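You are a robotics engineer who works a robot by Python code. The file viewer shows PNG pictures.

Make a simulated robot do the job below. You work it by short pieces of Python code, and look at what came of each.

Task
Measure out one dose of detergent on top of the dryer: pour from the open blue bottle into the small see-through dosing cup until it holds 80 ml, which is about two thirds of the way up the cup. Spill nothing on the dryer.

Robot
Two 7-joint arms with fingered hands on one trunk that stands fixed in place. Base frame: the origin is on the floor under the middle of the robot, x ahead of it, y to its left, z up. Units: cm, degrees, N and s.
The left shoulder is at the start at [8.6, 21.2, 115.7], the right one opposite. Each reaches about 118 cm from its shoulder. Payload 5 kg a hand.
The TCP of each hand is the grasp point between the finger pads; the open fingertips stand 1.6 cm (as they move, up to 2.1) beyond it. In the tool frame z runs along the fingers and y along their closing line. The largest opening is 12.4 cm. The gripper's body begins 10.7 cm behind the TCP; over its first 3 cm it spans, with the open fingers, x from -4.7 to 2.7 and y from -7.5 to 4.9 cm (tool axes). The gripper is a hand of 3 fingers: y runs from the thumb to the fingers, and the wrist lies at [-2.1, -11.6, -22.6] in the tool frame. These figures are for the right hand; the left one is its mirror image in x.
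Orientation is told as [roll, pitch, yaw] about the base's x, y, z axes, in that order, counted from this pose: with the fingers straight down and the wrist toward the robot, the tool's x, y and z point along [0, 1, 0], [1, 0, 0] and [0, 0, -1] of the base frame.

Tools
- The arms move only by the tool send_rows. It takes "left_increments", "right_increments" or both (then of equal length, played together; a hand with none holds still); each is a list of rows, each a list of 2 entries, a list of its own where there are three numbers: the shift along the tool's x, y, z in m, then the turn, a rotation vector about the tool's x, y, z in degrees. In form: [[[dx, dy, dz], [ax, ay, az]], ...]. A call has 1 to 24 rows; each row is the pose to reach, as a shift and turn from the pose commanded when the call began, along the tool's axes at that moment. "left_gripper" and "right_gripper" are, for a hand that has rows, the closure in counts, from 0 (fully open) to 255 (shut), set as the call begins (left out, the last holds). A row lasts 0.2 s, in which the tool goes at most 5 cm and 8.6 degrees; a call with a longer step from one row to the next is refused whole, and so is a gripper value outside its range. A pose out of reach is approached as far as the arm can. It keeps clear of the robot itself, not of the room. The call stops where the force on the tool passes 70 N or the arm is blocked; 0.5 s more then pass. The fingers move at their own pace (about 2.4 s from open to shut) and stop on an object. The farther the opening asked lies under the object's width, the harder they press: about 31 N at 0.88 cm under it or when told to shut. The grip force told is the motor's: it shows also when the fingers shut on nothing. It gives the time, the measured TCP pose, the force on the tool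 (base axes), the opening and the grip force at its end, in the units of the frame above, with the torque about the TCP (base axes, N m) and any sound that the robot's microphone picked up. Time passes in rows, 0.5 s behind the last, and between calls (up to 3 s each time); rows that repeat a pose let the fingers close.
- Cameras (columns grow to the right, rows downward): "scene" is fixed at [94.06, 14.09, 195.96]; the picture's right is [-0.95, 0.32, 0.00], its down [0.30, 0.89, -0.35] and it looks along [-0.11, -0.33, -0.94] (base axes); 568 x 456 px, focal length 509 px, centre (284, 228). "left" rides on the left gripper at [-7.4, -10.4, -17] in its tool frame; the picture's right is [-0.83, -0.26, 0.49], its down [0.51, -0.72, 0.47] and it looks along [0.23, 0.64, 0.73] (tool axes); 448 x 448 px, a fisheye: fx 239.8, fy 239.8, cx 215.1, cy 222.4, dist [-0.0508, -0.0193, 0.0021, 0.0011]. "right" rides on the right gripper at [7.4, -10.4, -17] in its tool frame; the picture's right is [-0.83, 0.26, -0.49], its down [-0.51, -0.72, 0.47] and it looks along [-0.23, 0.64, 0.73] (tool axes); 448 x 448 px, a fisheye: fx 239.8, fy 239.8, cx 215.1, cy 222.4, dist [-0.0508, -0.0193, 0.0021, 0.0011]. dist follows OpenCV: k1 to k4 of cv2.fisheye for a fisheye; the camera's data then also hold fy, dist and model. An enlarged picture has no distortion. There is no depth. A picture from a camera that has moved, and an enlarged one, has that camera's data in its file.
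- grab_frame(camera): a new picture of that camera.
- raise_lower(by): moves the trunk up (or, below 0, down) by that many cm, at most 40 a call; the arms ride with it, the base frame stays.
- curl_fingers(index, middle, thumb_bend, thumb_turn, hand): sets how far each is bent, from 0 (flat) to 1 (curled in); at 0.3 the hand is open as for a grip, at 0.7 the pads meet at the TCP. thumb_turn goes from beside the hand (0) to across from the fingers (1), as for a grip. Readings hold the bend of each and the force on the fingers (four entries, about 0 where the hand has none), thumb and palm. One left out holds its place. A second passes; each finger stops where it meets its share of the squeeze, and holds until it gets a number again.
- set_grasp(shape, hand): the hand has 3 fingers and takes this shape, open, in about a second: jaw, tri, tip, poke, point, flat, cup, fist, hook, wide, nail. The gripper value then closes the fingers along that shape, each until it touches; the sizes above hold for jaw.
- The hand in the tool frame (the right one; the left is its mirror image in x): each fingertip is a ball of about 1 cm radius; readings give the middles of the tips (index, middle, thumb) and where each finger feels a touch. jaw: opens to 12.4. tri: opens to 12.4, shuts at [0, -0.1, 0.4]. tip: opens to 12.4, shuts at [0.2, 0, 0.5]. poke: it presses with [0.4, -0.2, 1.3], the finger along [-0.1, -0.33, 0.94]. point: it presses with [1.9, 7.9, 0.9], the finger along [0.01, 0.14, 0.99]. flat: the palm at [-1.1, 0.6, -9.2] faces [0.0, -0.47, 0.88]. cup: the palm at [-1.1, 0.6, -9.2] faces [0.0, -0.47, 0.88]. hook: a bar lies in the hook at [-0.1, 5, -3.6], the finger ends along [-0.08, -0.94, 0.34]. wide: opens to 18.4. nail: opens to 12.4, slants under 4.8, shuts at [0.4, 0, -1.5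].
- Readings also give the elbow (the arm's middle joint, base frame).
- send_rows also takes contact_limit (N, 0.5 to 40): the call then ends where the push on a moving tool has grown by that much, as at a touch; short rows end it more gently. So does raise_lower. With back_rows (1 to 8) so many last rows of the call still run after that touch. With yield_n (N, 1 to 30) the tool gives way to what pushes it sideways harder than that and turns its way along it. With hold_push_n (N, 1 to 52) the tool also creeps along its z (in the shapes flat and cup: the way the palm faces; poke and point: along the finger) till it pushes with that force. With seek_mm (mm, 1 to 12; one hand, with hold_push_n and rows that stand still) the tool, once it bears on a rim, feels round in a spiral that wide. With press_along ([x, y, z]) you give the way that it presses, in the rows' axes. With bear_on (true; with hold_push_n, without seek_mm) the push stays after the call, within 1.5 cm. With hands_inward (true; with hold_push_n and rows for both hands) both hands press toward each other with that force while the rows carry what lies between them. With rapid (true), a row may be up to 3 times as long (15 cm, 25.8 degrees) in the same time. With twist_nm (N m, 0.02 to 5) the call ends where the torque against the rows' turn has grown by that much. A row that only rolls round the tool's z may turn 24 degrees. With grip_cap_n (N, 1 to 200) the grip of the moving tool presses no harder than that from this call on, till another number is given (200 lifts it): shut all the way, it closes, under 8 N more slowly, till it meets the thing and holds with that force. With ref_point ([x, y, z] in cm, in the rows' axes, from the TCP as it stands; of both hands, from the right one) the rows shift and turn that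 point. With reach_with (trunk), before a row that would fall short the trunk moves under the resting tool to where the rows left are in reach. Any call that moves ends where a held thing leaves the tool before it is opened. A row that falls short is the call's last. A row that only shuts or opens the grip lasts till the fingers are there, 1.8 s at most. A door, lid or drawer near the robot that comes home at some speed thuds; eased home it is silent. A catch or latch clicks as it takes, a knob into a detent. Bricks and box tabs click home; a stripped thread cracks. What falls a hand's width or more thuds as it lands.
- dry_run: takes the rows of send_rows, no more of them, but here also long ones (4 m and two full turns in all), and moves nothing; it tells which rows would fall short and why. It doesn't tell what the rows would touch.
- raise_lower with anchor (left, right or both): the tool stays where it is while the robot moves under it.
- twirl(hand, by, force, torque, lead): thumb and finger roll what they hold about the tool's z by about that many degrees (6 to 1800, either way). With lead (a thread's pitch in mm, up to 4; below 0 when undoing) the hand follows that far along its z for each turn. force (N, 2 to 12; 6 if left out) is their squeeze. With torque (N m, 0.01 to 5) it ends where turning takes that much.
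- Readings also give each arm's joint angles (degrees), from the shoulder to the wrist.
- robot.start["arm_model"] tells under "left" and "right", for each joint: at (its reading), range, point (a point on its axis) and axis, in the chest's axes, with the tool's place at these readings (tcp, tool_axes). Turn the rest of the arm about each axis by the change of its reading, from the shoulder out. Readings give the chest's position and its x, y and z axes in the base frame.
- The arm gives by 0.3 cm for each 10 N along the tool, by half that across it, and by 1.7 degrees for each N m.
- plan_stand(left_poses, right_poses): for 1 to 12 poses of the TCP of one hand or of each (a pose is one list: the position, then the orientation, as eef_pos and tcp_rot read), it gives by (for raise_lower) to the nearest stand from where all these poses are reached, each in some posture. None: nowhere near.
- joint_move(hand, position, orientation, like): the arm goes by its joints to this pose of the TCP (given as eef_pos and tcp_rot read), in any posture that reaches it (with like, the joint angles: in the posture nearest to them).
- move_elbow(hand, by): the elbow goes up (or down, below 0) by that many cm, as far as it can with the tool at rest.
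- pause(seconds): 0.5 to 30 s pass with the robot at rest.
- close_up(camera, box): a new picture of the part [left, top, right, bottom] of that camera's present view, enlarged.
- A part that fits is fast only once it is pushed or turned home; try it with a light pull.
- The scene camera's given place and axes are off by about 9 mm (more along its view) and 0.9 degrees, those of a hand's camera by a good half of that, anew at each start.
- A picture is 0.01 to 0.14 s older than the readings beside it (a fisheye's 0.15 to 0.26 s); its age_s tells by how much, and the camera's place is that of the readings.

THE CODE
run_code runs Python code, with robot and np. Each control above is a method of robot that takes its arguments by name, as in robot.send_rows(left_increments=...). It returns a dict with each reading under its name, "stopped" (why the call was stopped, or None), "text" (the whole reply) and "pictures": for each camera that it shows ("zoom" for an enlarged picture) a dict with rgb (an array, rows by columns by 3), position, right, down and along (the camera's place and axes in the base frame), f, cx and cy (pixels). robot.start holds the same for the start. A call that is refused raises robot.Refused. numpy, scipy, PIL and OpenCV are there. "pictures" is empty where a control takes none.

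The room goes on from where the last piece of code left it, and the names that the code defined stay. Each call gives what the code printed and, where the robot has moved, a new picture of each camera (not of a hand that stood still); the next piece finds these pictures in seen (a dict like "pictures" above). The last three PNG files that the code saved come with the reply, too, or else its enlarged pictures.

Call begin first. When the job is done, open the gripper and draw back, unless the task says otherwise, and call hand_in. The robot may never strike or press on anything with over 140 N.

Request:
begin()

```text
The code runs in /workdir/runs/start0.
clock: 0.0
left_eef_pos: [71.51, 18.76, 128.36]
left_tcp_rot: [0.0, -0.1, 0.1]
left_contact_force: [0.4, 0.6, -0.1]
left_ft_torque: [0.0, -0.01, -0.01]
left_opening: 12.37
left_grip_force: 0.2
left_shape: jaw
left_bend: [0.3, 0.3, 0.3, 0.97]
left_finger forces: [0.0, 0.1, 0.0, 0.1, 0.0, 0.0]
left_fingertips: [[-0.91, 7.16, 0.45], [1.66, 7.06, 0.45], [0.06, -7.17, 0.21]]
left_joint angles: [124.5, 39.1, -44.7, 104.1, 67.0, -115.2, 49.1]
left_elbow: [47.41, 49.68, 119.44]
right_eef_pos: [56.42, -31.64, 123.16]
right_tcp_rot: [0.1, 0.0, -0.1]
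right_contact_force: [0.0, -0.8, 0.4]
right_ft_torque: [-0.01, -0.01, 0.01]
right_opening: 12.35
right_grip_force: 0.1
right_shape: jaw
right_bend: [0.3, 0.3, 0.3, 0.97]
right_finger forces: [0.1, 0.1, 0.1, 0.1, 0.1, 0.0]
right_fingertips: [[0.87, 7.11, 0.4], [-1.61, 7.17, 0.51], [0.05, -7.17, 0.25]]
right_joint angles: [34.1, 119.5, 27.2, 125.4, 103.5, -67.1, 48.3]
right_elbow: [10.92, -62.17, 140.61]
trunk travel left (down, up): [-35.0, 21.3]
chest position: [7.06, 0.03, 116.85]
chest axes: [[0.8428, -0.0002, -0.5382], [0.0002, 1.0, 0.0], [0.5382, -0.0001, 0.8428]]
at 0 s; pictures: scene, right, left
```

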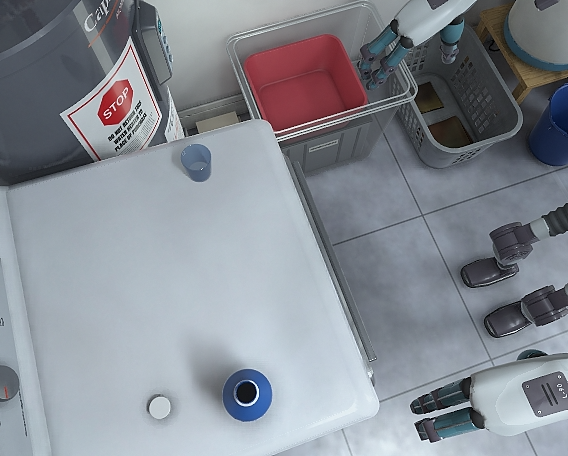

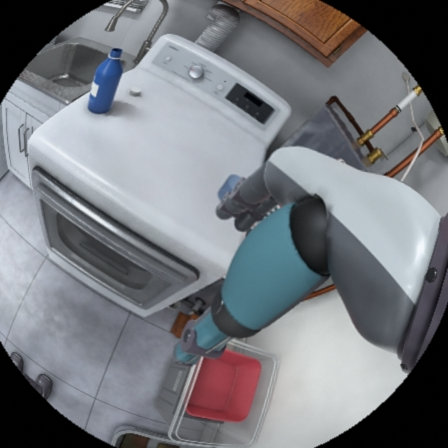

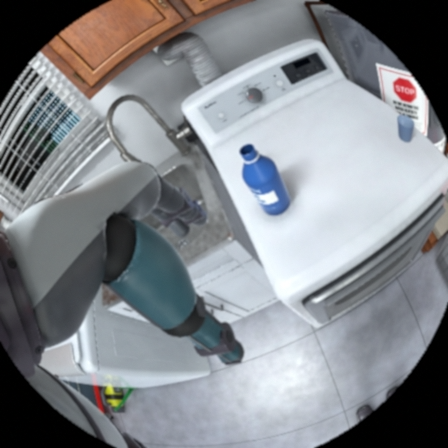

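```python
print(robot.start.keys())
for k,v in robot.start['pictures'].items():
    print(k,{a:b for a,b in v.items() if a!='rgb'})
print(robot.start['arm_model'])
a=robot.close_up(camera='scene',box=[160,120,240,200])
b=robot.close_up(camera='scene',box=[200,350,300,450])
c=robot.close_up(camera='left',box=[215,130,315,230])
print({a:b for a,b in c['pictures']['zoom'].items() if a!='rgb'})
print(c['text'])
```

```text
dict_keys(['stopped', 'text', 'clock', 'left_eef_pos', 'left_tcp_rot', 'left_contact_force', 'left_ft_torque', 'left_opening', 'left_grip_force', 'left_shape', 'left_bend', 'left_finger forces', 'left_fingertips', 'left_joint angles', 'left_elbow', 'right_eef_pos', 'right_tcp_rot', 'right_contact_force', 'right_ft_torque', 'right_opening', 'right_grip_force', 'right_shape', 'right_bend', 'right_finger forces', 'right_fingertips', 'right_joint angles', 'right_elbow', 'trunk travel left (down, up)', 'chest position', 'chest axes', 'pictures', 'arm_model'])
scene {'position': array([ 94.06,  14.09, 195.96]), 'right': array([-0.9462,  0.3237,  0.    ]), 'down': array([ 0.3035,  0.8872, -0.3475]), 'along': array([-0.1125, -0.3288, -0.9377]), 'f': 509.2, 'cx': 284.0, 'cy': 228.0, 'age_s': 0.027}
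right {'position': array([ 46.02, -24.34, 140.18]), 'right': array([ 0.2613, -0.8299,  0.493 ]), 'down': array([-0.7216, -0.5071, -0.4713]), 'along': array([ 0.6411, -0.2326, -0.7314]), 'f': 239.8, 'cx': 215.1, 'cy': 222.4, 'fy': 239.8, 'dist': array([-0.0508, -0.0193,  0.0021,  0.0011]), 'model': 'fisheye', 'age_s': 0.216}
left {'position': array([ 61.07,  11.38, 145.45]), 'right': array([-0.2633, -0.8304, -0.4911]), 'down': array([-0.7216,  0.5074, -0.471 ]), 'along': array([ 0.6403,  0.2304, -0.7327]), 'f': 239.8, 'cx': 215.1, 'cy': 222.4, 'fy': 239.8, 'dist': array([-0.0508, -0.0193,  0.0021,  0.0011]), 'model': 'fisheye', 'age_s': 0.167}
{'left': {'at': [124.46, 39.07, -44.73, 104.14, 67.03, -115.17, 49.07], 'range': [[-66.0, 170.0], [-23.0, 147.0], [-147.0, 147.0], [2.0, 144.0], [-164.0, 164.0], [-115.0, 115.0], [-172.0, 172.0]], 'point': [[2.0, 12.79, 0.0], [2.0, 21.17, 0.0], [11.19, 30.22, 6.3], [32.49, 49.36, 24.02], [31.99, 41.41, 36.23], [26.24, 20.88, 57.38], [31.39, 20.88, 55.46]], 'axis': [[0.0, -1.0, 0.0], [-0.5658, 0.0, 0.8245], [-0.6402, -0.6302, -0.4393], [0.7674, -0.5516, -0.327], [0.1915, 0.6838, -0.7041], [-0.2639, -0.6551, -0.708], [-0.937, 0.0001, 0.3492]], 'slides': [False, False, False, False, False, False, False], 'tcp': [48.13, 18.74, 44.6], 'tool_axes': [[0.0001, 1.0, 0.0], [0.8428, -0.0001, 0.5382], [0.5382, 0.0, -0.8428]]}, 'right': {'at': [34.11, 119.47, 27.23, 125.43, 103.52, -67.14, 48.31], 'range': [[-66.0, 170.0], [-23.0, 147.0], [-147.0, 147.0], [2.0, 144.0], [-164.0, 164.0], [-115.0, 115.0], [-172.0, 172.0]], 'point': [[2.0, -12.8, 0.0], [2.0, -21.17, 0.0], [-1.96, -33.67, 5.85], [-9.36, -62.01, 22.46], [-0.93, -54.37, 31.58], [16.42, -33.7, 44.76], [21.57, -33.7, 42.84]], 'axis': [[0.0, -1.0, 0.0], [-0.828, 0.0, -0.5608], [-0.2759, -0.8706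, 0.4074], [-0.813, 0.4375, 0.3844], [0.5778, 0.6882, 0.4388], [0.2606, -0.6651, 0.6998], [0.9372, 0.0001, -0.3489]], 'slides': [False, False, False, False, False, False, False], 'tcp': [38.32, -31.57, 31.99], 'tool_axes': [[-0.0002, 1.0, -0.0001], [0.8426, 0.0002, 0.5385], [0.5385, 0.0, -0.8426]]}}
{'position': array([ 61.07,  11.38, 145.45]), 'right': array([-0.2633, -0.8304, -0.4911]), 'down': array([-0.7216,  0.5074, -0.471 ]), 'along': array([ 0.6403,  0.2304, -0.7327]), 'f': 932.9, 'cx': 0.4, 'cy': 414.9, 'age_s': 0.167}
3.89 times; it has an f, cx and cy of its own
at 0 s; pictures: 002_zoom.png, 003_zoom.png, 004_zoom.png
```

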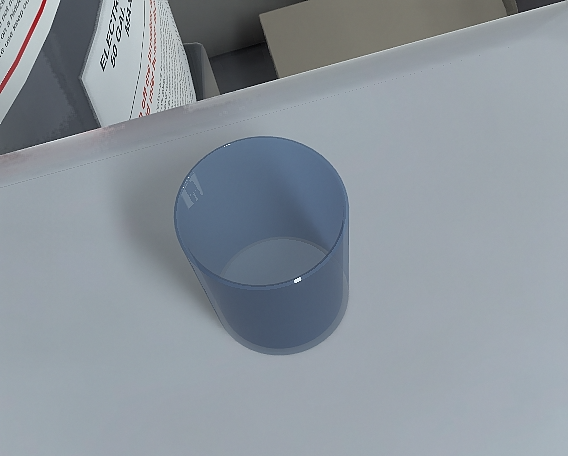

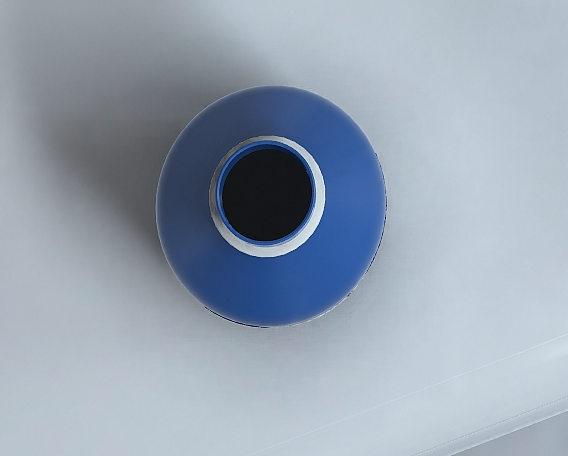

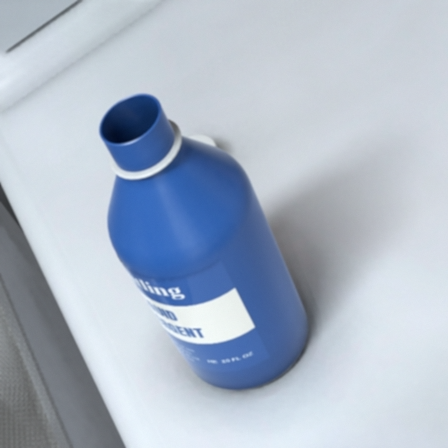

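```python
import cv2
from PIL import Image
from scipy.spatial.transform import Rotation as Rot
np.set_printoptions(precision=3,suppress=True,linewidth=160)
def ray(p,u,v):
    if p.get('model')=='fisheye':
        K=np.array([[p['f'],0,p['cx']],[0,p['fy'],p['cy']],[0,0,1]])
        x,y=cv2.fisheye.undistortPoints(np.array([[[u,v]]],float),K,np.array(p['dist'],float))[0,0]
    else:
        x=(u-p['cx'])/p['f']; y=(v-p['cy'])/p['f']
    d=x*np.array(p['right'])+y*np.array(p['down'])+np.array(p['along'])
    return np.array(p['position'],float), d/np.linalg.norm(d)
def proj(p,X):
    X=np.atleast_2d(X)-p['position']
    c=np.stack([X@p['right'],X@p['down'],X@p['along']],1)
    if p.get('model')=='fisheye':
        r=np.hypot(c[:,0],c[:,1]); th=np.arctan2(r,c[:,2]); k=p['dist']
        td=th*(1+k[0]*th**2+k[1]*th**4+k[2]*th**6+k[3]*th**8)
        return np.stack([p['f']*td*c[:,0]/r+p['cx'],p['fy']*td*c[:,1]/r+p['cy']],1)
    return np.stack([p['f']*c[:,0]/c[:,2]+p['cx'],p['f']*c[:,1]/c[:,2]+p['cy']],1)
def tri(rays):
    A=np.zeros((3,3));b=np.zeros(3)
    for o,d in rays:
        M=np.eye(3)-np.outer(d,d);A+=M;b+=M@o
    X=np.linalg.solve(A,b)
    return X,[float(np.linalg.norm(np.cross(X-o,d))) for o,d in rays]
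def onz(p,u,v,z):
    o,d=ray(p,u,v); return o+d*(z-o[2])/d[2]
def zoom(cam,box): return robot.close_up(camera=cam,box=[int(x) for x in box])['pictures']['zoom']
Zs_cup=a['pictures']['zoom'];Zs_bot=b['pictures']['zoom'];Zl_bot=c['pictures']['zoom']
Zl_cup=zoom('left',[375,98,435,158])
Zr_bot=zoom('right',[70,40,150,120])
Zr_cup=zoom('right',[200,160,260,220])
print(tri([ray(Zs_bot,267,193),ray(Zl_bot,130,119)]))
```

```text
(array([ 98.272,   9.19 , 116.346]), [0.13946849875136189, 0.13946849875136857])
at 0 s; pictures: 005_zoom.png, 006_zoom.png, 007_zoom.png
```

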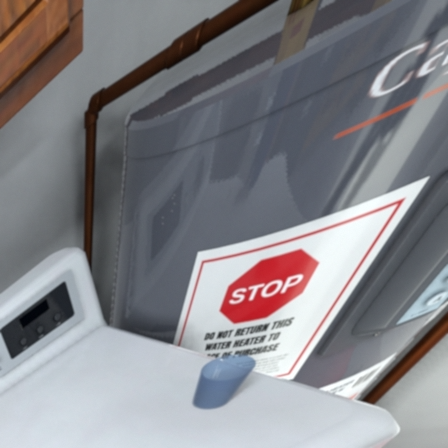

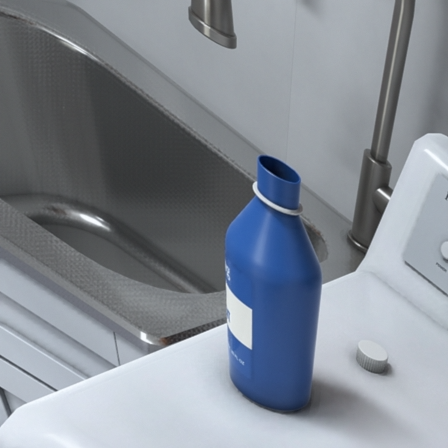

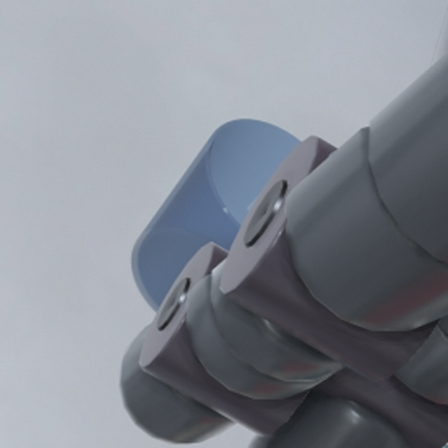

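```python
print('mouth',tri([ray(Zs_bot,267,193),ray(Zl_bot,130,119),ray(Zr_bot,279,169)]))
print('cup rim',tri([ray(Zs_cup,262,212),ray(Zl_cup,229,368)]))
print('cup bottom',tri([ray(Zs_cup,282,293),ray(Zl_cup,213,397)]))
S0=robot.start['pictures']['scene']
print('cap',tri([ray(S0,159.5,407),ray(Zr_bot,373,350)]))
for z in (92,93,94,95):
    print(z,[onz(S0,u,v,z) for u,v in [(265,121),(380,412),(5,188),(50,455)]])
    print(' bottle front bottom',onz(Zl_bot,245,389,z),onz(Zr_bot,272,412,z))
```

```text
mouth (array([ 98.29 ,   9.079, 116.955]), [0.05090662008157239, 0.5629375709701174, 0.5971299442397919])
cup rim (array([ 95.356, -40.113,  99.879]), [0.699714216726898, 0.6997142167269019])
cup bottom (array([ 95.588, -39.731,  94.156]), [0.6659314076901973, 0.665931407690157])
cap (array([114.737,   5.236,  98.964]), [0.07146946395053637, 0.07146946395051623])
92 [array([ 77.111, -49.308,  92.   ]), array([76.342, 19.254, 92.   ]), array([137.692, -51.668,  92.   ]), array([137.602,   6.284,  92.   ])]
 bottle front bottom [98.323 11.291 92.   ] [101.121   9.646  92.   ]
93 [array([ 77.274, -48.698,  93.   ]), array([76.512, 19.205, 93.   ]), array([137.273, -51.035,  93.   ]), array([137.183,   6.359,  93.   ])]
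 bottle front bottom [97.626 11.293 93.   ] [99.977  8.941 93.   ]
94 [array([ 77.437, -48.088,  94.   ]), array([76.682, 19.155, 94.   ]), array([136.853, -50.403,  94.   ]), array([136.764,   6.434,  94.   ])]
 bottle front bottom [96.929 11.294 94.   ] [98.833  8.236 94.   ]
95 [array([ 77.6  , -47.479,  95.   ]), array([76.853, 19.105, 95.   ]), array([136.433, -49.77 ,  95.   ]), array([136.345,   6.509,  95.   ])]
 bottle front bottom [96.232 11.296 95.   ] [97.69  7.53 95.  ]
at 0 s; pictures: none, as the robot has not moved
```

```python
R0=np.array([[0,1,0],[1,0,0],[0,0,-1.]]).T
def R_of(rpy): return Rot.from_euler('xyz',rpy,degrees=True).as_matrix()@R0
def rpy_of(R): return Rot.from_matrix(R@R0.T).as_euler('xyz',degrees=True)
def Rax(ax,deg): 
    ax=np.array(ax,float); return Rot.from_rotvec(ax/np.linalg.norm(ax)*np.radians(deg)).as_matrix()
last=robot.start
cmd={h:(np.array(last[h+'_eef_pos']),R_of(last[h+'_tcp_rot'])) for h in('left','right')}
def meas(h,r=None):
    r=r or last
    return np.array(r[h+'_eef_pos'],float),R_of(r[h+'_tcp_rot'])
def rows_for(h,poses,base=None):
    p0,Ra=base or cmd[h]
    return [[(Ra.T@(p-p0)/100).tolist(),Rot.from_matrix(Ra.T@R).as_rotvec(degrees=True).tolist()] for p,R in poses]
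def interp(a,b,step=3.,astep=6.,smooth=True):
    (p0,Ra),(p1,Rb)=a,b
    rv=Rot.from_matrix(Ra.T@Rb).as_rotvec()
    n=max(np.linalg.norm(p1-p0)/step,np.degrees(np.linalg.norm(rv))/astep)
    n=max(1,int(np.ceil(n*(1.5 if smooth else 1))))
    out=[]
    for i in range(1,n+1):
        s=i/n
        if smooth: s=3*s*s-2*s**3
        out.append((p0+(p1-p0)*s,Ra@Rot.from_rotvec(rv*s).as_matrix()))
    return out
def brief(r,h):
    print(h,'t',r['clock'],'pos',r[h+'_eef_pos'],'rot',r[h+'_tcp_rot'],'F',r[h+'_contact_force'],'T',r[h+'_ft_torque'],'open',r[h+'_opening'],'grip',r[h+'_grip_force'],'q',r[h+'_joint angles'],'elbow',r[h+'_elbow'],'stopped',r['stopped'])
def play(h,poses,quiet=False,**kw):
    global last
    for i in range(0,len(poses),24):
        ch=poses[i:i+24]
        r=robot.send_rows(**{h+'_increments':rows_for(h,ch)},**kw); last=r
        if r['stopped']:
            print('STOPPED',r['text']); cmd[h]=meas(h,r); return r
        cmd[h]=ch[-1]
        e=np.linalg.norm(meas(h,r)[0]-cmd[h][0])
        if e>1.0:
            print('OFF by',e,r['text']); r['stopped']='off'; return r
    if not quiet: brief(r,h)
    return r
def move(h,p,R,step=3.,astep=6.,**kw):
    return play(h,interp(cmd[h],(np.array(p,float),R),step,astep),**kw)
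def dry(h,poses):
    r=robot.dry_run(**{h+'_increments':rows_for(h,poses)}); print(r['text']); return r
print(Zs_cup['f'],Zs_bot['f'])
R_obs=R_of([0,-50,0]); print(R_obs)
dry('right',[(np.array([68,-47,110.]),R_obs)])
def R_up(yaw_z):  # left hand, bottle upright, tool z at this heading
    z=np.array([np.cos(np.radians(yaw_z)),np.sin(np.radians(yaw_z)),0]); x=np.array([0,0,-1.]); return np.stack([x,np.cross(z,x),z],1)
Rg=R_up(-45); print(Rg,rpy_of(Rg))
B=np.array([98.3,9.1,0])
pg=B+[0,0,105]+Rg[:,2]*2
dry('left',[(pg-Rg[:,2]*18+[0,0,15],Rg),(pg-Rg[:,2]*18,Rg),(pg,Rg)])
```

```text
2902.2 2321.8
[[ 0.     0.643  0.766]
 [ 1.     0.     0.   ]
 [ 0.     0.766 -0.643]]
every row is in reach
right fingertips at the last pose, as now bent (base frame): [[72.9, -46.0, 115.2], [73.1, -48.5, 115.2], [63.6, -46.9, 104.4]]
[[ 0.     0.707  0.707]
 [ 0.     0.707 -0.707]
 [-1.     0.     0.   ]] [-90.   0.  45.]
every row is in reach
left fingertips at the last pose, as now bent (base frame): [[105.0, 12.3, 106.0], [105.0, 12.3, 103.5], [94.7, 2.4, 105.1]]
at 0 s; pictures: scene
```

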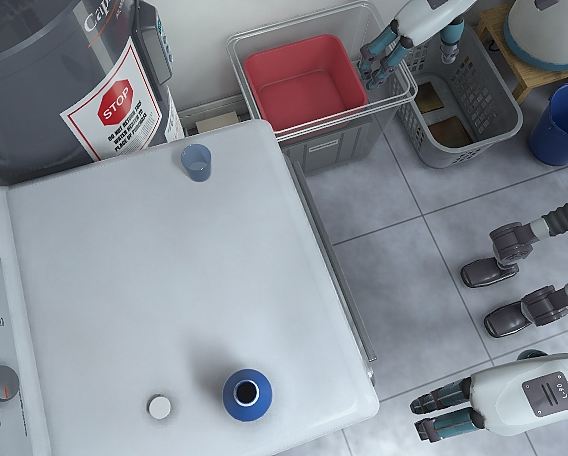

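```python
r=move('right',[68,-47,112],R_obs)
r=move('left',[72,26,122],Rg)
```

```text
right t 3.2 pos [68.03, -47.03, 112.0] rot [-0.3, -49.9, 0.5] F [-1.0, 0.2, -0.3] T [0.01, -0.01, 0.05] open 12.38 grip 0.0 q [30.9, 55.8, 27.8, 131.2, 39.7, -49.4, 26.9] elbow [10.65, -61.83, 90.09] stopped None
left t 8.9 pos [72.04, 26.01, 122.13] rot [-89.9, 0.1, 45.0] F [0.1, -0.3, 0.6] T [0.02, -0.05, 0.0] open 12.38 grip 0.1 q [61.2, 58.3, -9.7, 135.8, 23.1, -56.0, 136.3] elbow [24.11, 61.48, 94.84] stopped None
at 9 s; pictures: scene, right, left
```

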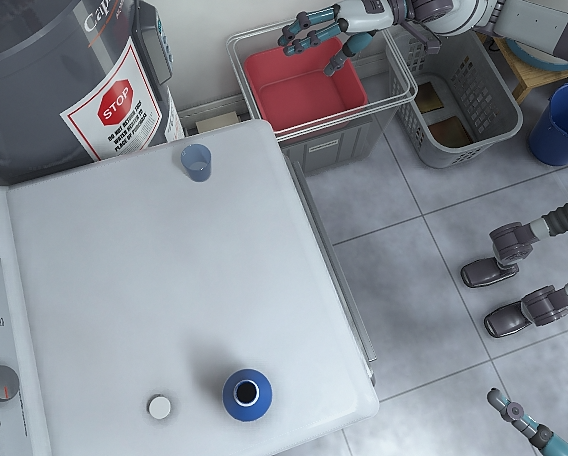

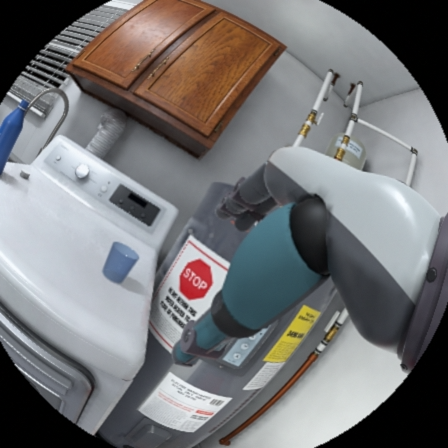

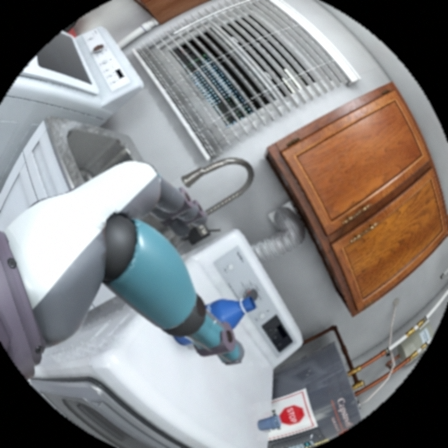

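```python
def frame(cam): return robot.grab_frame(camera=cam)['pictures'][cam]
def zoom_at(cam,X,half,fr=None):
    fr=fr or frame(cam)
    u,v=proj(fr,X)[0]
    H,W=fr['rgb'].shape[:2]
    u=min(max(u,half),W-half); v=min(max(v,half),H-half)
    return zoom(cam,[round(u-half),round(v-half),round(u+half),round(v+half)])
def upright(p,X,span,n=700,up=(0,0,1)):
    o=np.array(p['position'],float); al=np.array(X,float)-o; d=np.linalg.norm(al); al/=d
    rt=np.cross(al,up); rt/=np.linalg.norm(rt); dn=np.cross(al,rt); f=n*d/span
    uu,vv=np.meshgrid(np.arange(n),np.arange(n))
    P=o+al+((uu-n/2)/f)[...,None]*rt+((vv-n/2)/f)[...,None]*dn
    m=proj(p,P.reshape(-1,3)).reshape(n,n,2).astype(np.float32)
    im=cv2.remap(np.ascontiguousarray(p['rgb']).astype(np.uint8),m[...,0],m[...,1],cv2.INTER_CUBIC)
    return dict(rgb=im,position=o,right=rt,down=dn,along=al,f=f,cx=n/2,cy=n/2)
def save(p,name):
    Image.fromarray(p['rgb'] if isinstance(p,dict) else p).save(name)
def circ(c,r,n=90,ax=(0,0,1)):
    ax=np.array(ax,float);ax/=np.linalg.norm(ax)
    e1=np.cross(ax,[1,0.01,0.02]);e1/=np.linalg.norm(e1);e2=np.cross(ax,e1)
    t=np.linspace(0,2*np.pi,n,endpoint=False)
    return np.array(c)+r*(np.cos(t)[:,None]*e1+np.sin(t)[:,None]*e2)
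def dots(p,Xs,col=(255,0,0),im=None):
    im=p['rgb'].copy() if im is None else im
    for u,v in proj(p,Xs):
        if abs(u)<5000 and abs(v)<5000: cv2.circle(im,(int(round(u)),int(round(v))),1,col,-1)
    return im
C=np.array([95.5,-40,97.])
Z1=zoom_at('right',C,32)
U1=upright(Z1,C,12); save(U1,'u1.png'); print({k:v for k,v in U1.items() if k!='rgb'})
```

```text
{'position': array([ 48.26, -39.54, 115.03]), 'right': array([-0.01, -1.  ,  0.  ]), 'down': array([-0.357,  0.003, -0.934]), 'along': array([ 0.934, -0.009, -0.357]), 'f': np.float64(2949.6774176264694), 'cx': 350.0, 'cy': 350.0}
at 9 s; pictures: u1.png
```

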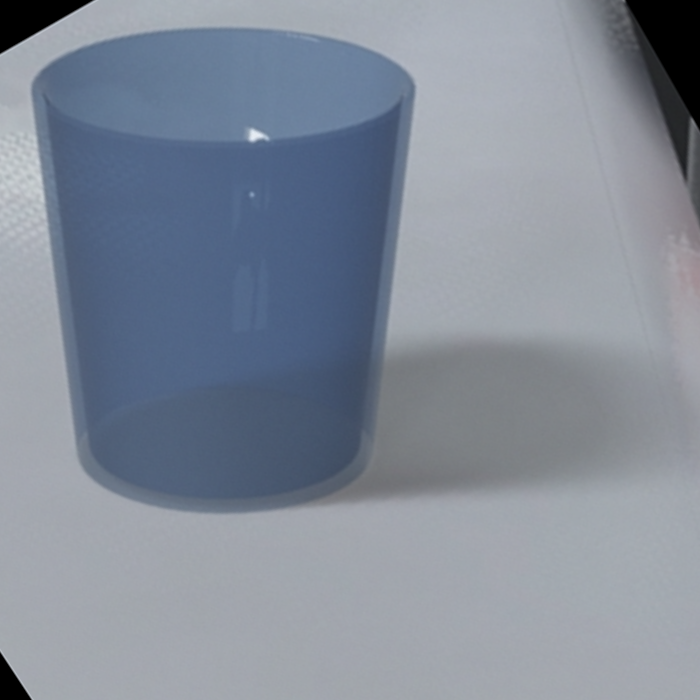

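```python
print(tri([ray(Zs_cup,262,212),ray(U1,224,84)]))
print(tri([ray(Zs_cup,262,212),ray(U1,224,84),ray(Zl_cup,229,368)]))
from scipy.optimize import least_squares
def cdist(p,c,r,pts):
    q=proj(p,circ(c,r,1500))
    return [np.min(np.linalg.norm(q-np.array(t),axis=1))*np.linalg.norm(np.array(c)-p['position'])/p['f'] for t in pts]
rimU=[(31,90),(415,89),(224,27),(224,143),(100,43),(350,43),(100,130),(350,128)]
botU=[(226,513),(79,465),(374,464),(150,503),(300,503)]
rimS=[(174,212),(349,205),(265,136),(258,289),(200,155),(325,160)]
botS=[(280,355),(240,343),(322,341),(347,305)]
def res(x):
    cx,cy,zb,zt,rb,rt,dx,dy=x
    return np.array(cdist(U1,[cx,cy,zt],rt,rimU)+cdist(U1,[cx,cy,zb],rb,botU)+cdist(Zs_cup,[cx+dx,cy+dy,zt],rt,rimS)+cdist(Zs_cup,[cx+dx,cy+dy,zb],rb,botS)+[dx*0.05,dy*0.05])
s=least_squares(res,[95.5,-38,95,102,2.6,3.1,0,0],diff_step=1e-4);print(s.x,s.fun)
cx,cy,zb,zt,rb,rt,dx,dy=s.x
save(dots(U1,np.vstack([circ([cx,cy,zt],rt),circ([cx,cy,zb],rb)])),'a.png')
save(dots(Zs_cup,np.vstack([circ([cx+dx,cy+dy,zt],rt),circ([cx+dx,cy+dy,zb],rb)])),'b.png')
```

```text
(array([ 94.835, -38.57 , 102.307]), [0.7370827781787398, 0.7370827781787122])
(array([ 94.789, -38.418, 101.783]), [1.1328536064242503, 0.5003530746909547, 0.8702923886802859])
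[ 94.718 -37.927  95.476 101.976   2.573   3.18    0.391  -1.706] [ 0.062  0.036  0.085  0.072  0.036  0.009  0.029  0.057  0.024  0.015  0.027  0.019  0.01   0.125  0.137  0.022  0.061  0.088  0.008  0.061  0.102  0.025
  0.123  0.02  -0.085]
at 9 s; pictures: a.png, b.png
```

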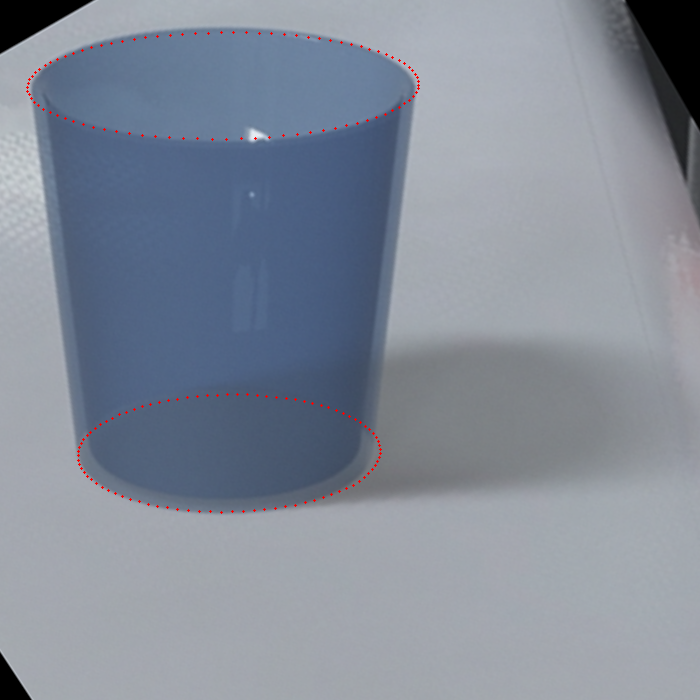

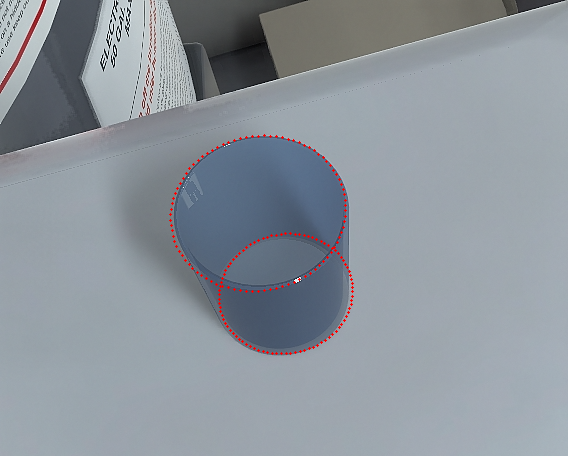

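```python
C=np.array([94.8,-38.2,98.7])
cupviews=[]
def cupview(cam='right',span=11,X=None):
    X=C if X is None else X
    fr=frame(cam); d=np.linalg.norm(X-fr['position'])
    z=zoom_at(cam,X,int(240*span*0.75/d),fr)
    return upright(z,X,span)
cupviews.append((cupview(),meas('right',robot.pause(seconds=0.5))))
for p,rpy in [([76,-47,127],[0,-50,0]),([76,-56,114],[0,-45,22]),([72,-32,112],[0,-48,-22]),([90,-45,120],[0,-5,0])]:
    r=move('right',p,R_of(rpy))
    r=robot.pause(seconds=0.5)
    cupviews.append((cupview(),meas('right',r)))
save(np.hstack([cv2.resize(v[0]['rgb'],(350,350)) for v in cupviews]),'a.png')
```

```text
right t 11.5 pos [76.06, -46.84, 126.87] rot [-0.4, -49.6, 0.4] F [0.3, 0.4, 0.1] T [0.04, 0.03, -0.01] open 12.38 grip 0.0 q [69.6, 69.6, -2.2, 117.8, 45.7, -53.7, 33.4] elbow [21.69, -66.15, 104.68] stopped None
right t 14.1 pos [76.0, -55.88, 114.0] rot [-0.2, -45.3, 22.3] F [0.0, -0.2, -0.8] T [0.02, 0.0, 0.0] open 12.38 grip 0.0 q [45.3, 68.6, 15.4, 99.4, 99.3, -42.0, -24.2] elbow [15.64, -66.36, 100.13] stopped None
right t 17.6 pos [71.9, -31.88, 111.9] rot [0.1, -48.0, -22.0] F [0.6, -0.2, 0.7] T [0.03, -0.02, -0.04] open 12.38 grip 0.0 q [67.8, 43.4, -18.9, 137.7, -5.2, -91.9, 46.9] elbow [32.17, -53.3, 88.77] stopped None
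right t 21.1 pos [90.13, -45.03, 119.92] rot [-0.1, -4.9, 0.1] F [0.7, 0.9, 0.9] T [-0.02, 0.01, 0.02] open 12.38 grip 0.1 q [107.6, 37.9, -20.4, 75.5, 42.9, -98.9, 6.4] elbow [46.83, -49.15, 108.73] stopped None
at 22 s; pictures: scene, right, a.png
```

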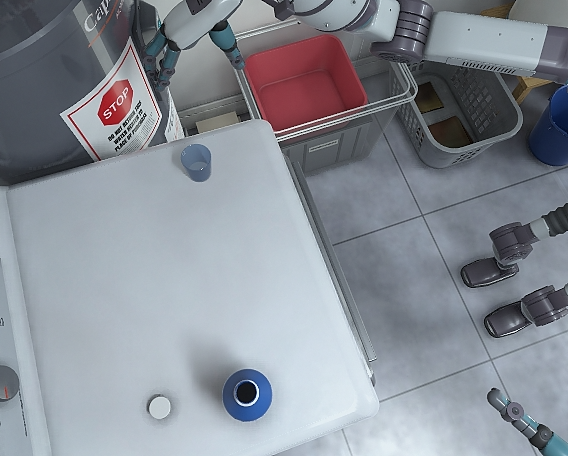

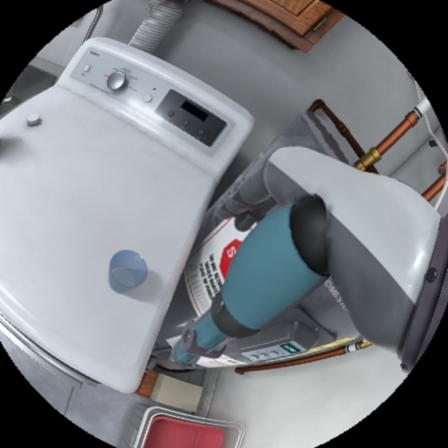

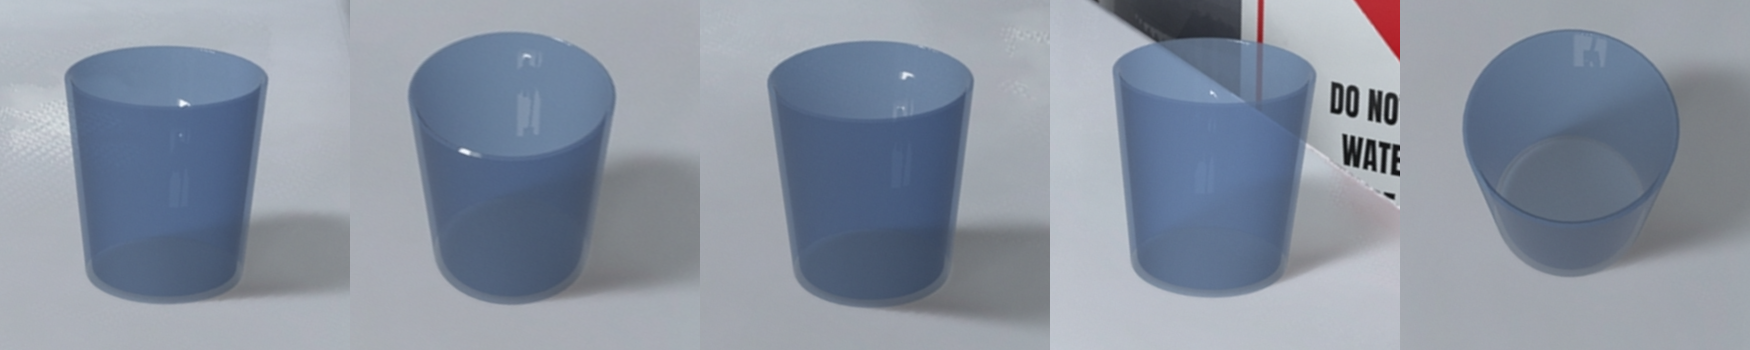

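```python
r=move('right',[72,-47,113],R_obs)
from scipy.spatial import ConvexHull
from scipy import ndimage as ndi
def corr(p,x):
    # x: shift (cam axes) and rotation vector in degrees (cam axes)
    M=np.stack([p['right'],p['down'],p['along']],1)
    return M
def sil(p,c,zb,zt,rb,rt):
    q=proj(p,np.vstack([circ([c[0],c[1],zt],rt,120),circ([c[0],c[1],zb],rb,120)]))
    return ConvexHull(q)
def outline(p):
    im=cv2.GaussianBlur(p['rgb'].astype(np.float32),(0,0),1.5)
    s=(im[...,2]-im[...,0])/(im[...,2]+im[...,0]+1)
    m=(s>0.085)
    lab,n=ndi.label(m); h,w=m.shape
    k=np.argmax(ndi.sum(m,lab,range(1,n+1)))+1
    m=ndi.binary_fill_holes(lab==k)
    cs,_=cv2.findContours(m.astype(np.uint8),cv2.RETR_EXTERNAL,cv2.CHAIN_APPROX_NONE)
    return cs[0][::8,0,:].astype(float)
outs=[outline(v[0]) for v in cupviews]
ims=[]
for v,o in zip(cupviews,outs):
    im=v[0]['rgb'].copy()
    for u,w in o: cv2.circle(im,(int(u),int(w)),1,(255,0,0),-1)
    ims.append(im)
save(np.vstack([np.hstack(ims[:3]),np.hstack(ims[3:]+[ims[0]*0])]),'a.png')
```

```text
right t 24.4 pos [72.15, -46.97, 112.99] rot [-0.3, -49.9, 0.3] F [-0.6, 0.3, 0.1] T [-0.05, 0.01, 0.0] open 12.38 grip 0.2 q [48.1, 42.9, 22.0, 126.6, 40.1, -60.0, 12.2] elbow [20.94, -54.55, 83.8] stopped None
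at 24 s; pictures: scene, right
```

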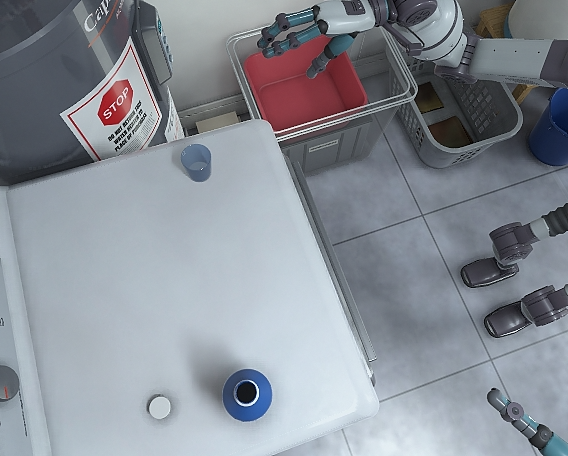

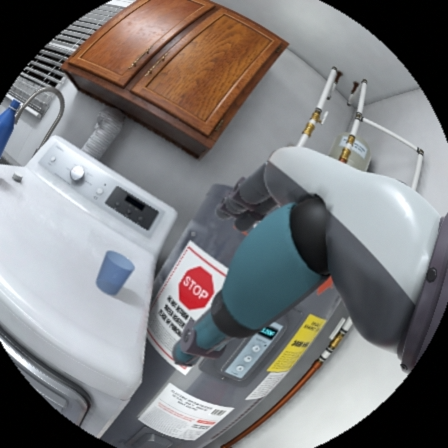

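View /workdir/runs/start0/a.png

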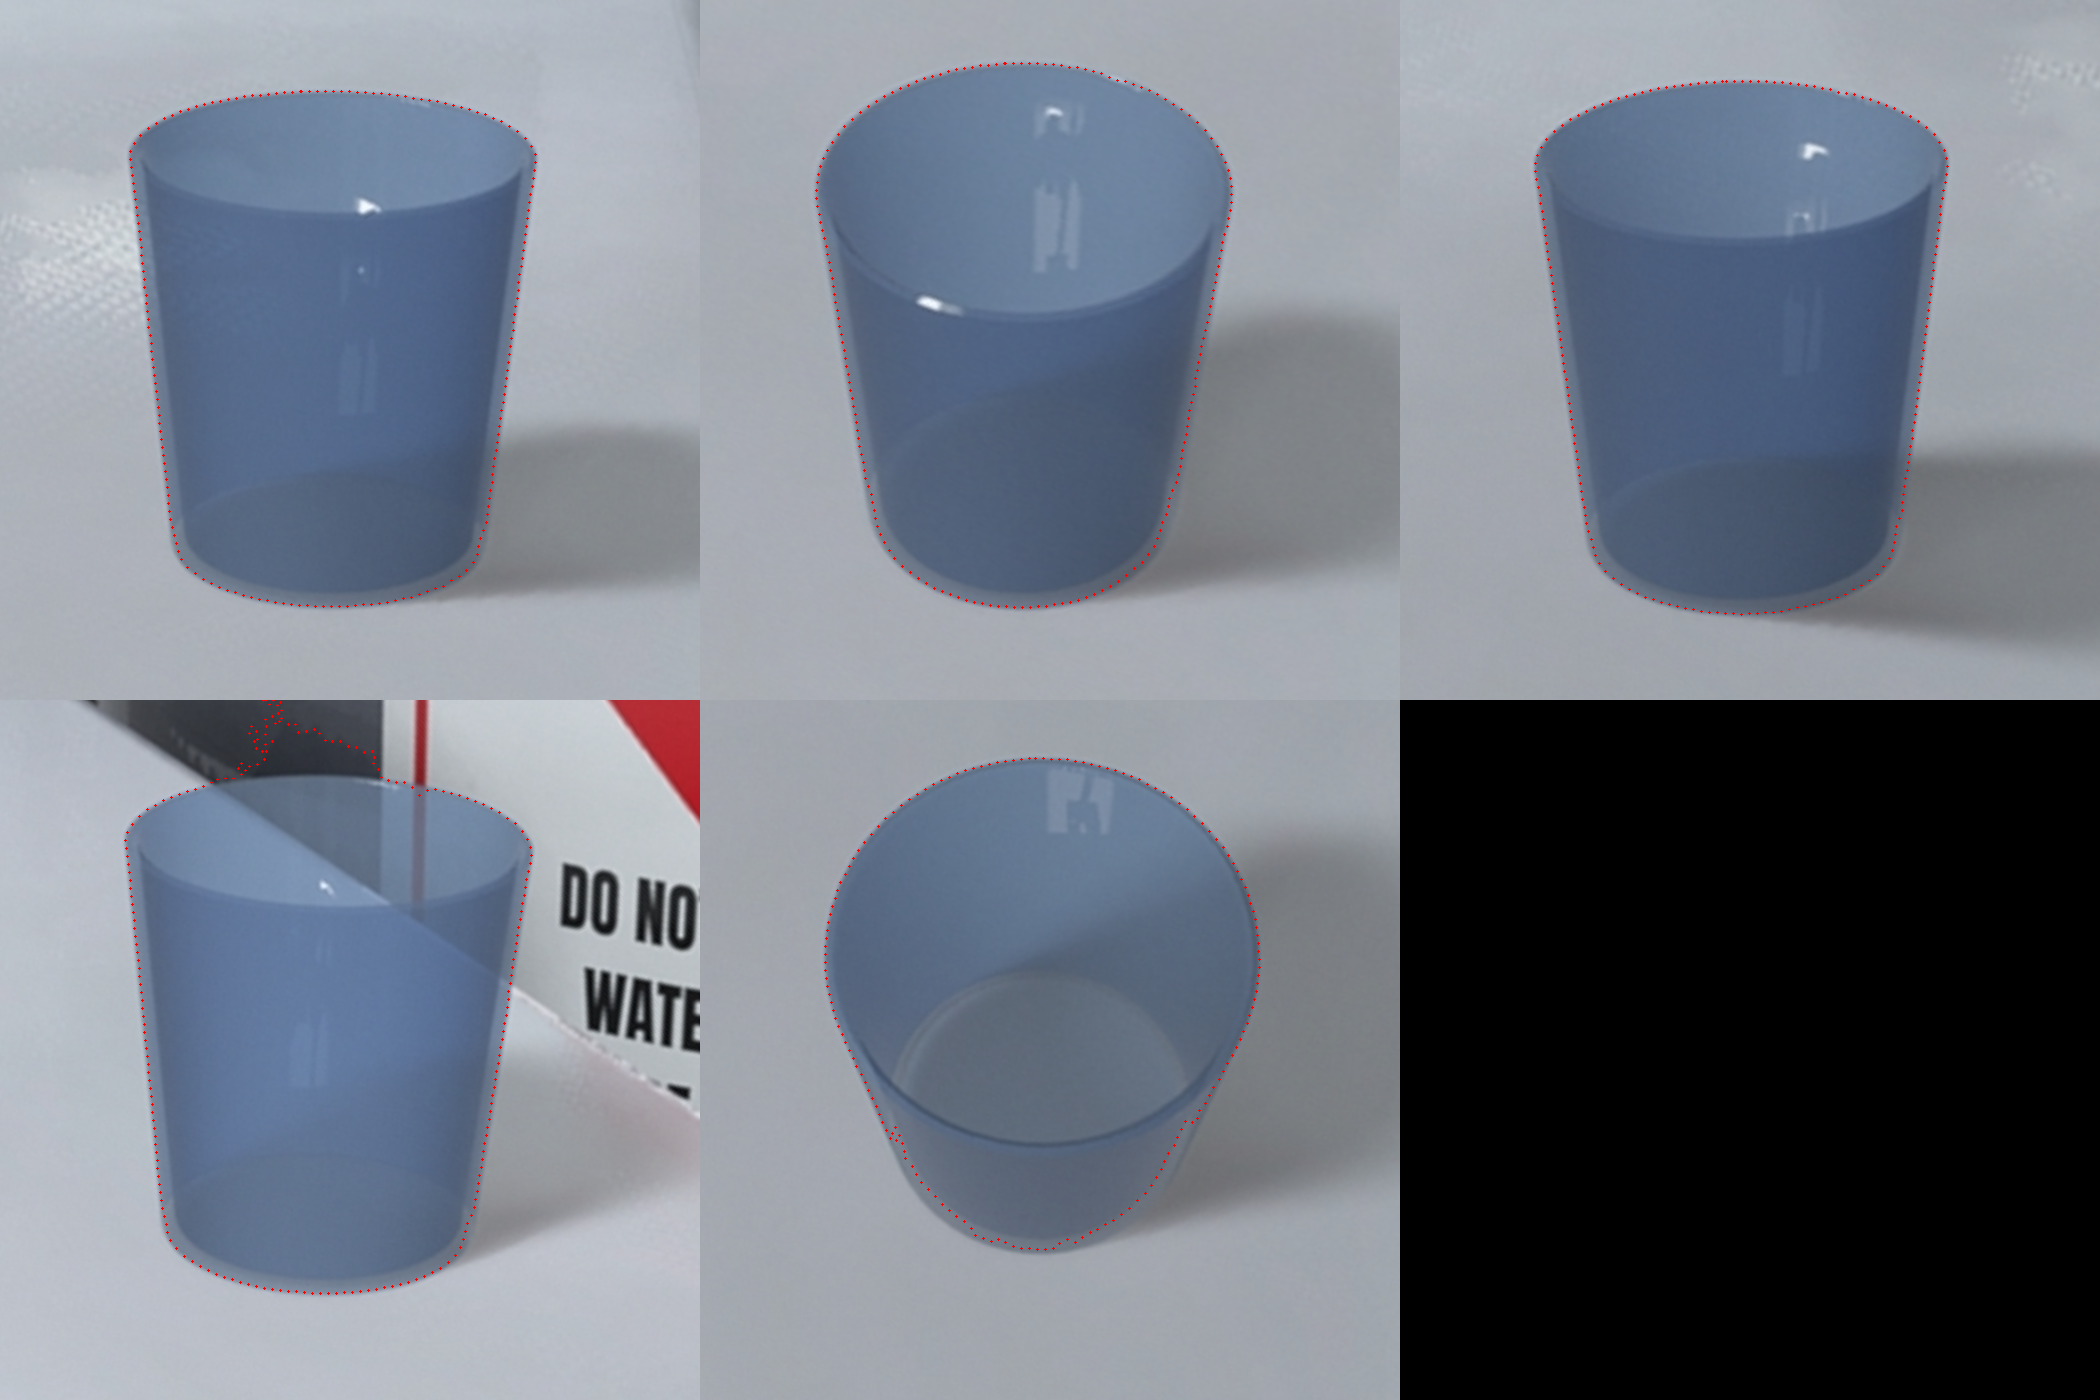

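```python
outs[3]=outs[3][outs[3][:,1]>92]; outs[4]=outs[4][outs[4][:,1]<400]
def fixcam(p,Rt,x):
    # x[:3] shift in tool axes (cm), x[3:6] rotation in tool axes (deg)
    D=Rt@Rot.from_rotvec(np.radians(x[3:6])).as_matrix()@Rt.T
    q=dict(p); q['position']=np.array(p['position'])+Rt@x[:3]
    for k in('right','down','along'): q[k]=D@np.array(p[k])
    return q
def res(x):
    cx,cy,zb,zt,rb,rt=x[:6]; o=[]
    for i,((p,(pt,Rt)),pts) in enumerate(zip(cupviews,outs)):
        q=fixcam(p,Rt,x[6:12]); off=x[12+2*i:14+2*i]
        H=sil(q,(cx,cy),zb,zt,rb,rt)
        d=((pts+off)@H.equations[:,:2].T+H.equations[:,2]).max(1)
        o+=list(d/4.)
        o+=list(off/4.)
    o+=list(x[6:9]/0.3)+list(x[9:12]/0.35)
    return np.array(o)
x0=np.r_[94.8,-38,95.4,102,2.5,3.13,np.zeros(16)]
s=least_squares(res,x0,x_scale=1,jac='3-point');print(s.x,np.std(s.fun))
print(np.sqrt(np.diag(np.linalg.inv(s.jac.T@s.jac)))[:12])
xr=s.x[6:12].copy(); cupfit=s.x[:6].copy()
```

```text
[ 95.161 -38.996  95.375 101.893   2.443   3.106  -0.472   1.041   0.393   1.035  -0.84   -0.314   2.846  -6.128   2.513  -1.197  -4.079   0.186   1.028
   6.83    0.055   2.601] 0.4438515732267082
[0.077 0.112 0.117 0.118 0.01  0.012 0.188 0.135 0.16  0.144 0.161 0.151]
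at 24 s; pictures: none, as the robot has not moved
```

```python
Bc=np.array([98.3,9.1,106.])
def view(cam,X,span,n=700,fix=True):
    fr=frame(cam); d=np.linalg.norm(X-fr['position'])
    z=zoom_at(cam,X,int(fr['f']*span*0.72/d),fr)
    if fix and cam=='right': z=fixcam(z,meas('right')[1],xr)
    return upright(z,X,span,n)
r=move('left',[72,10,112],R_up(-15)@Rax([0,0.8,-0.6],0))
r=move('right',[72,-20,114],Rax([0,0,1],25)@R_obs)
last=robot.pause(seconds=0.5)
VL=view('left',Bc,28); VR=view('right',Bc,28)
VLp=meas('left')
save(VL,'vl.png'); save(VR,'vr.png')
```

```text
left t 26.9 pos [71.86, 10.01, 112.06] rot [-90.2, -0.2, 74.8] F [-0.7, -0.2, -1.1] T [-0.01, -0.03, 0.04] open 12.38 grip 0.2 q [70.5, 23.2, -44.4, 134.6, -37.2, -98.9, 137.5] elbow [38.53, 37.6, 81.51] stopped None
right t 30.1 pos [72.01, -19.77, 113.91] rot [-0.3, -50.1, 25.4] F [0.4, -1.2, 0.3] T [0.01, -0.01, -0.02] open 12.38 grip 0.0 q [61.9, 36.3, -1.8, 132.9, 43.6, -61.6, 14.5] elbow [30.63, -49.21, 83.89] stopped None
at 31 s; pictures: scene, right, left, vl.png, vr.png
```

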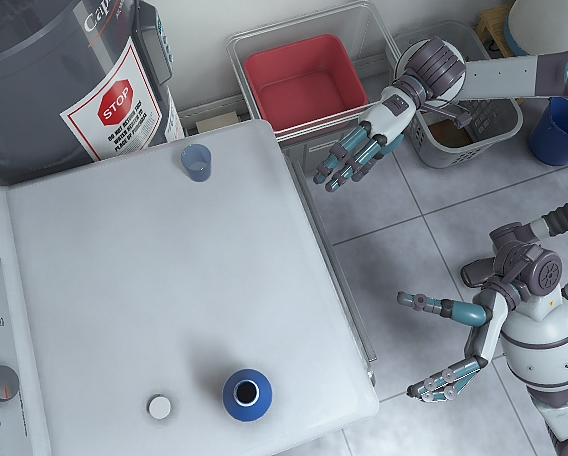

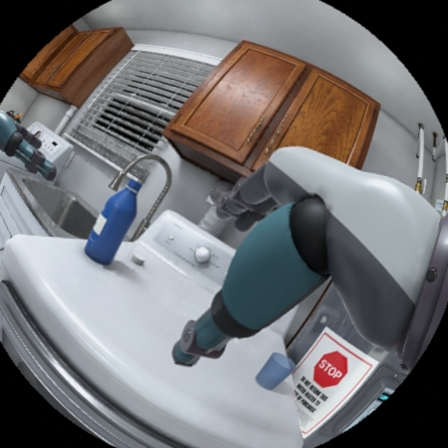

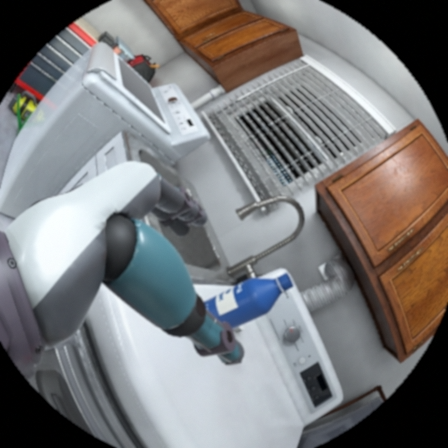

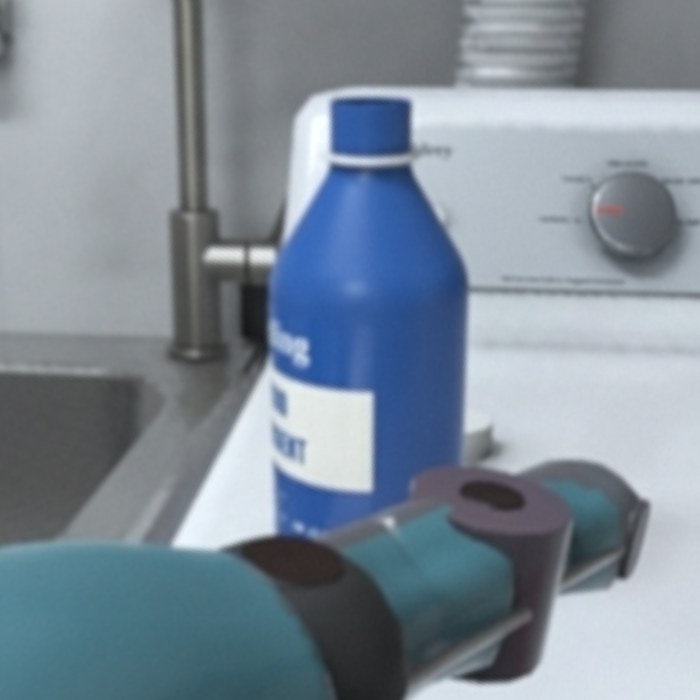

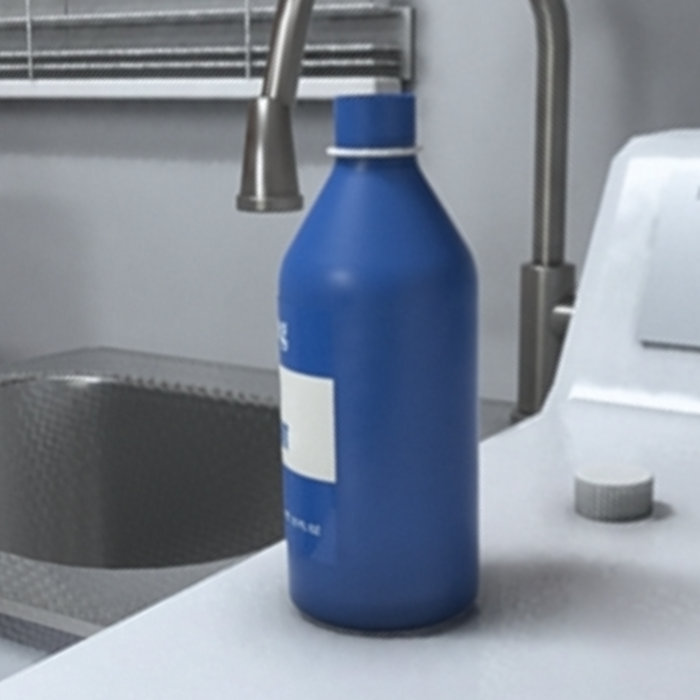

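```python
print(tri([ray(VL,371,100),ray(VR,375,95)]))
print(tri([ray(VL,371,100),ray(VR,375,95),ray(Zs_bot,267,193)]))
print(tri([ray(Zl_bot,130,119),ray(VR,375,95)]))
print(tri([ray(Zl_bot,130,119),ray(VL,371,100)]))
print('front bottom',onz(VR,384,636,95.4), VR['position'])
def prof(p,c,u,v):
    o,d=ray(p,u,v); t=((np.array(c[:2])-o[:2])@d[:2])/(d[:2]@d[:2]); X=o+t*d
    return round(float(np.linalg.norm(X[:2]-c[:2])),2),round(float(X[2]),2)
Bxy=tri([ray(VL,371,100),ray(VR,375,95),ray(Zs_bot,267,193)])[0][:2]
for L,Rr in [((334,96),(416,95)),((334,164),(417,164)),((286,255),(471,252)),((279,290),(477,290)),((289,590),(480,590))]:
    print(prof(VR,Bxy,*L),prof(VR,Bxy,*Rr))
for L,Rr in [((331,100),(411,100)),((331,168),(412,168)),((269,290),(468,290))]:
    print(prof(VL,Bxy,*L),prof(VL,Bxy,*Rr))
print(last['text'])
```

```text
(array([ 98.874,   8.341, 115.91 ]), [0.13092163952673236, 0.13092163952673153])
(array([ 98.505,   8.519, 115.905]), [0.21841420787997037, 0.39019909889084564, 0.5434769214457786])
(array([ 99.426,   9.027, 115.792]), [0.37473388608248115, 0.3747338860824799])
(array([ 99.301,   8.834, 115.655]), [0.4512840128379295, 0.45128401283792796])
front bottom [95.923  5.94  95.4  ] [ 52.027 -21.523 117.368]
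(1.21, 116.01) (1.94, 116.05)
(1.22, 113.41) (2.0, 113.41)
(3.11, 109.87) (4.15, 110.01)
(3.4, 108.48) (4.41, 108.52)
(3.12, 95.96) (4.75, 96.08)
(1.32, 115.81) (1.71, 115.81)
(1.33, 113.24) (1.78, 113.25)
(3.79, 108.49) (4.05, 108.53)
clock: 30.6
left_eef_pos: [71.88, 10.03, 112.05]
left_tcp_rot: [-90.1, -0.2, 74.7]
left_contact_force: [0.1, -0.4, -0.4]
left_mean force: [-0.16, -0.03, -0.32]
left_ft_torque: [0.02, 0.03, 0.03]
left_opening: 12.38
left_grip_force: 0.0
left_shape: jaw
left_bend: [0.3, 0.3, 0.3, 0.97]
left_finger forces: [0.1, 0.1, 0.0, 0.0, 0.0, 0.1]
left_fingertips: [[-0.91, 7.16, 0.45], [1.63, 7.22, 0.54], [0.06, -7.17, 0.21]]
left_joint angles: [70.4, 23.2, -44.3, 134.6, -37.1, -98.8, 137.5]
left_elbow: [38.1, 37.69, 81.95]
right_eef_pos: [72.05, -19.76, 113.93]
right_tcp_rot: [-0.3, -50.1, 25.4]
right_contact_force: [0.1, 0.7, -0.4]
right_mean force: [0.02, -0.36, 0.39]
right_ft_torque: [0.03, -0.02, 0.02]
right_opening: 12.38
right_grip_force: 0.0
right_shape: jaw
right_bend: [0.3, 0.3, 0.3, 0.97]
right_finger forces: [0.1, 0.0, 0.1, 0.0, 0.0, 0.0]
right_fingertips: [[0.87, 7.11, 0.4], [-1.61, 7.17, 0.51], [0.05, -7.17, 0.25]]
right_joint angles: [61.9, 36.3, -1.9, 132.9, 43.6, -61.6, 14.5]
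right_elbow: [30.63, -49.21, 83.89]
trunk travel left (down, up): [-35.0, 21.3]
chest position: [6.92, -0.04, 116.8]
chest axes: [[0.8427, 0.0, -0.5384], [0.0, 1.0, 0.0], [0.5384, 0.0, 0.8427]]
at 31 s; pictures: none, as the robot has not moved
```

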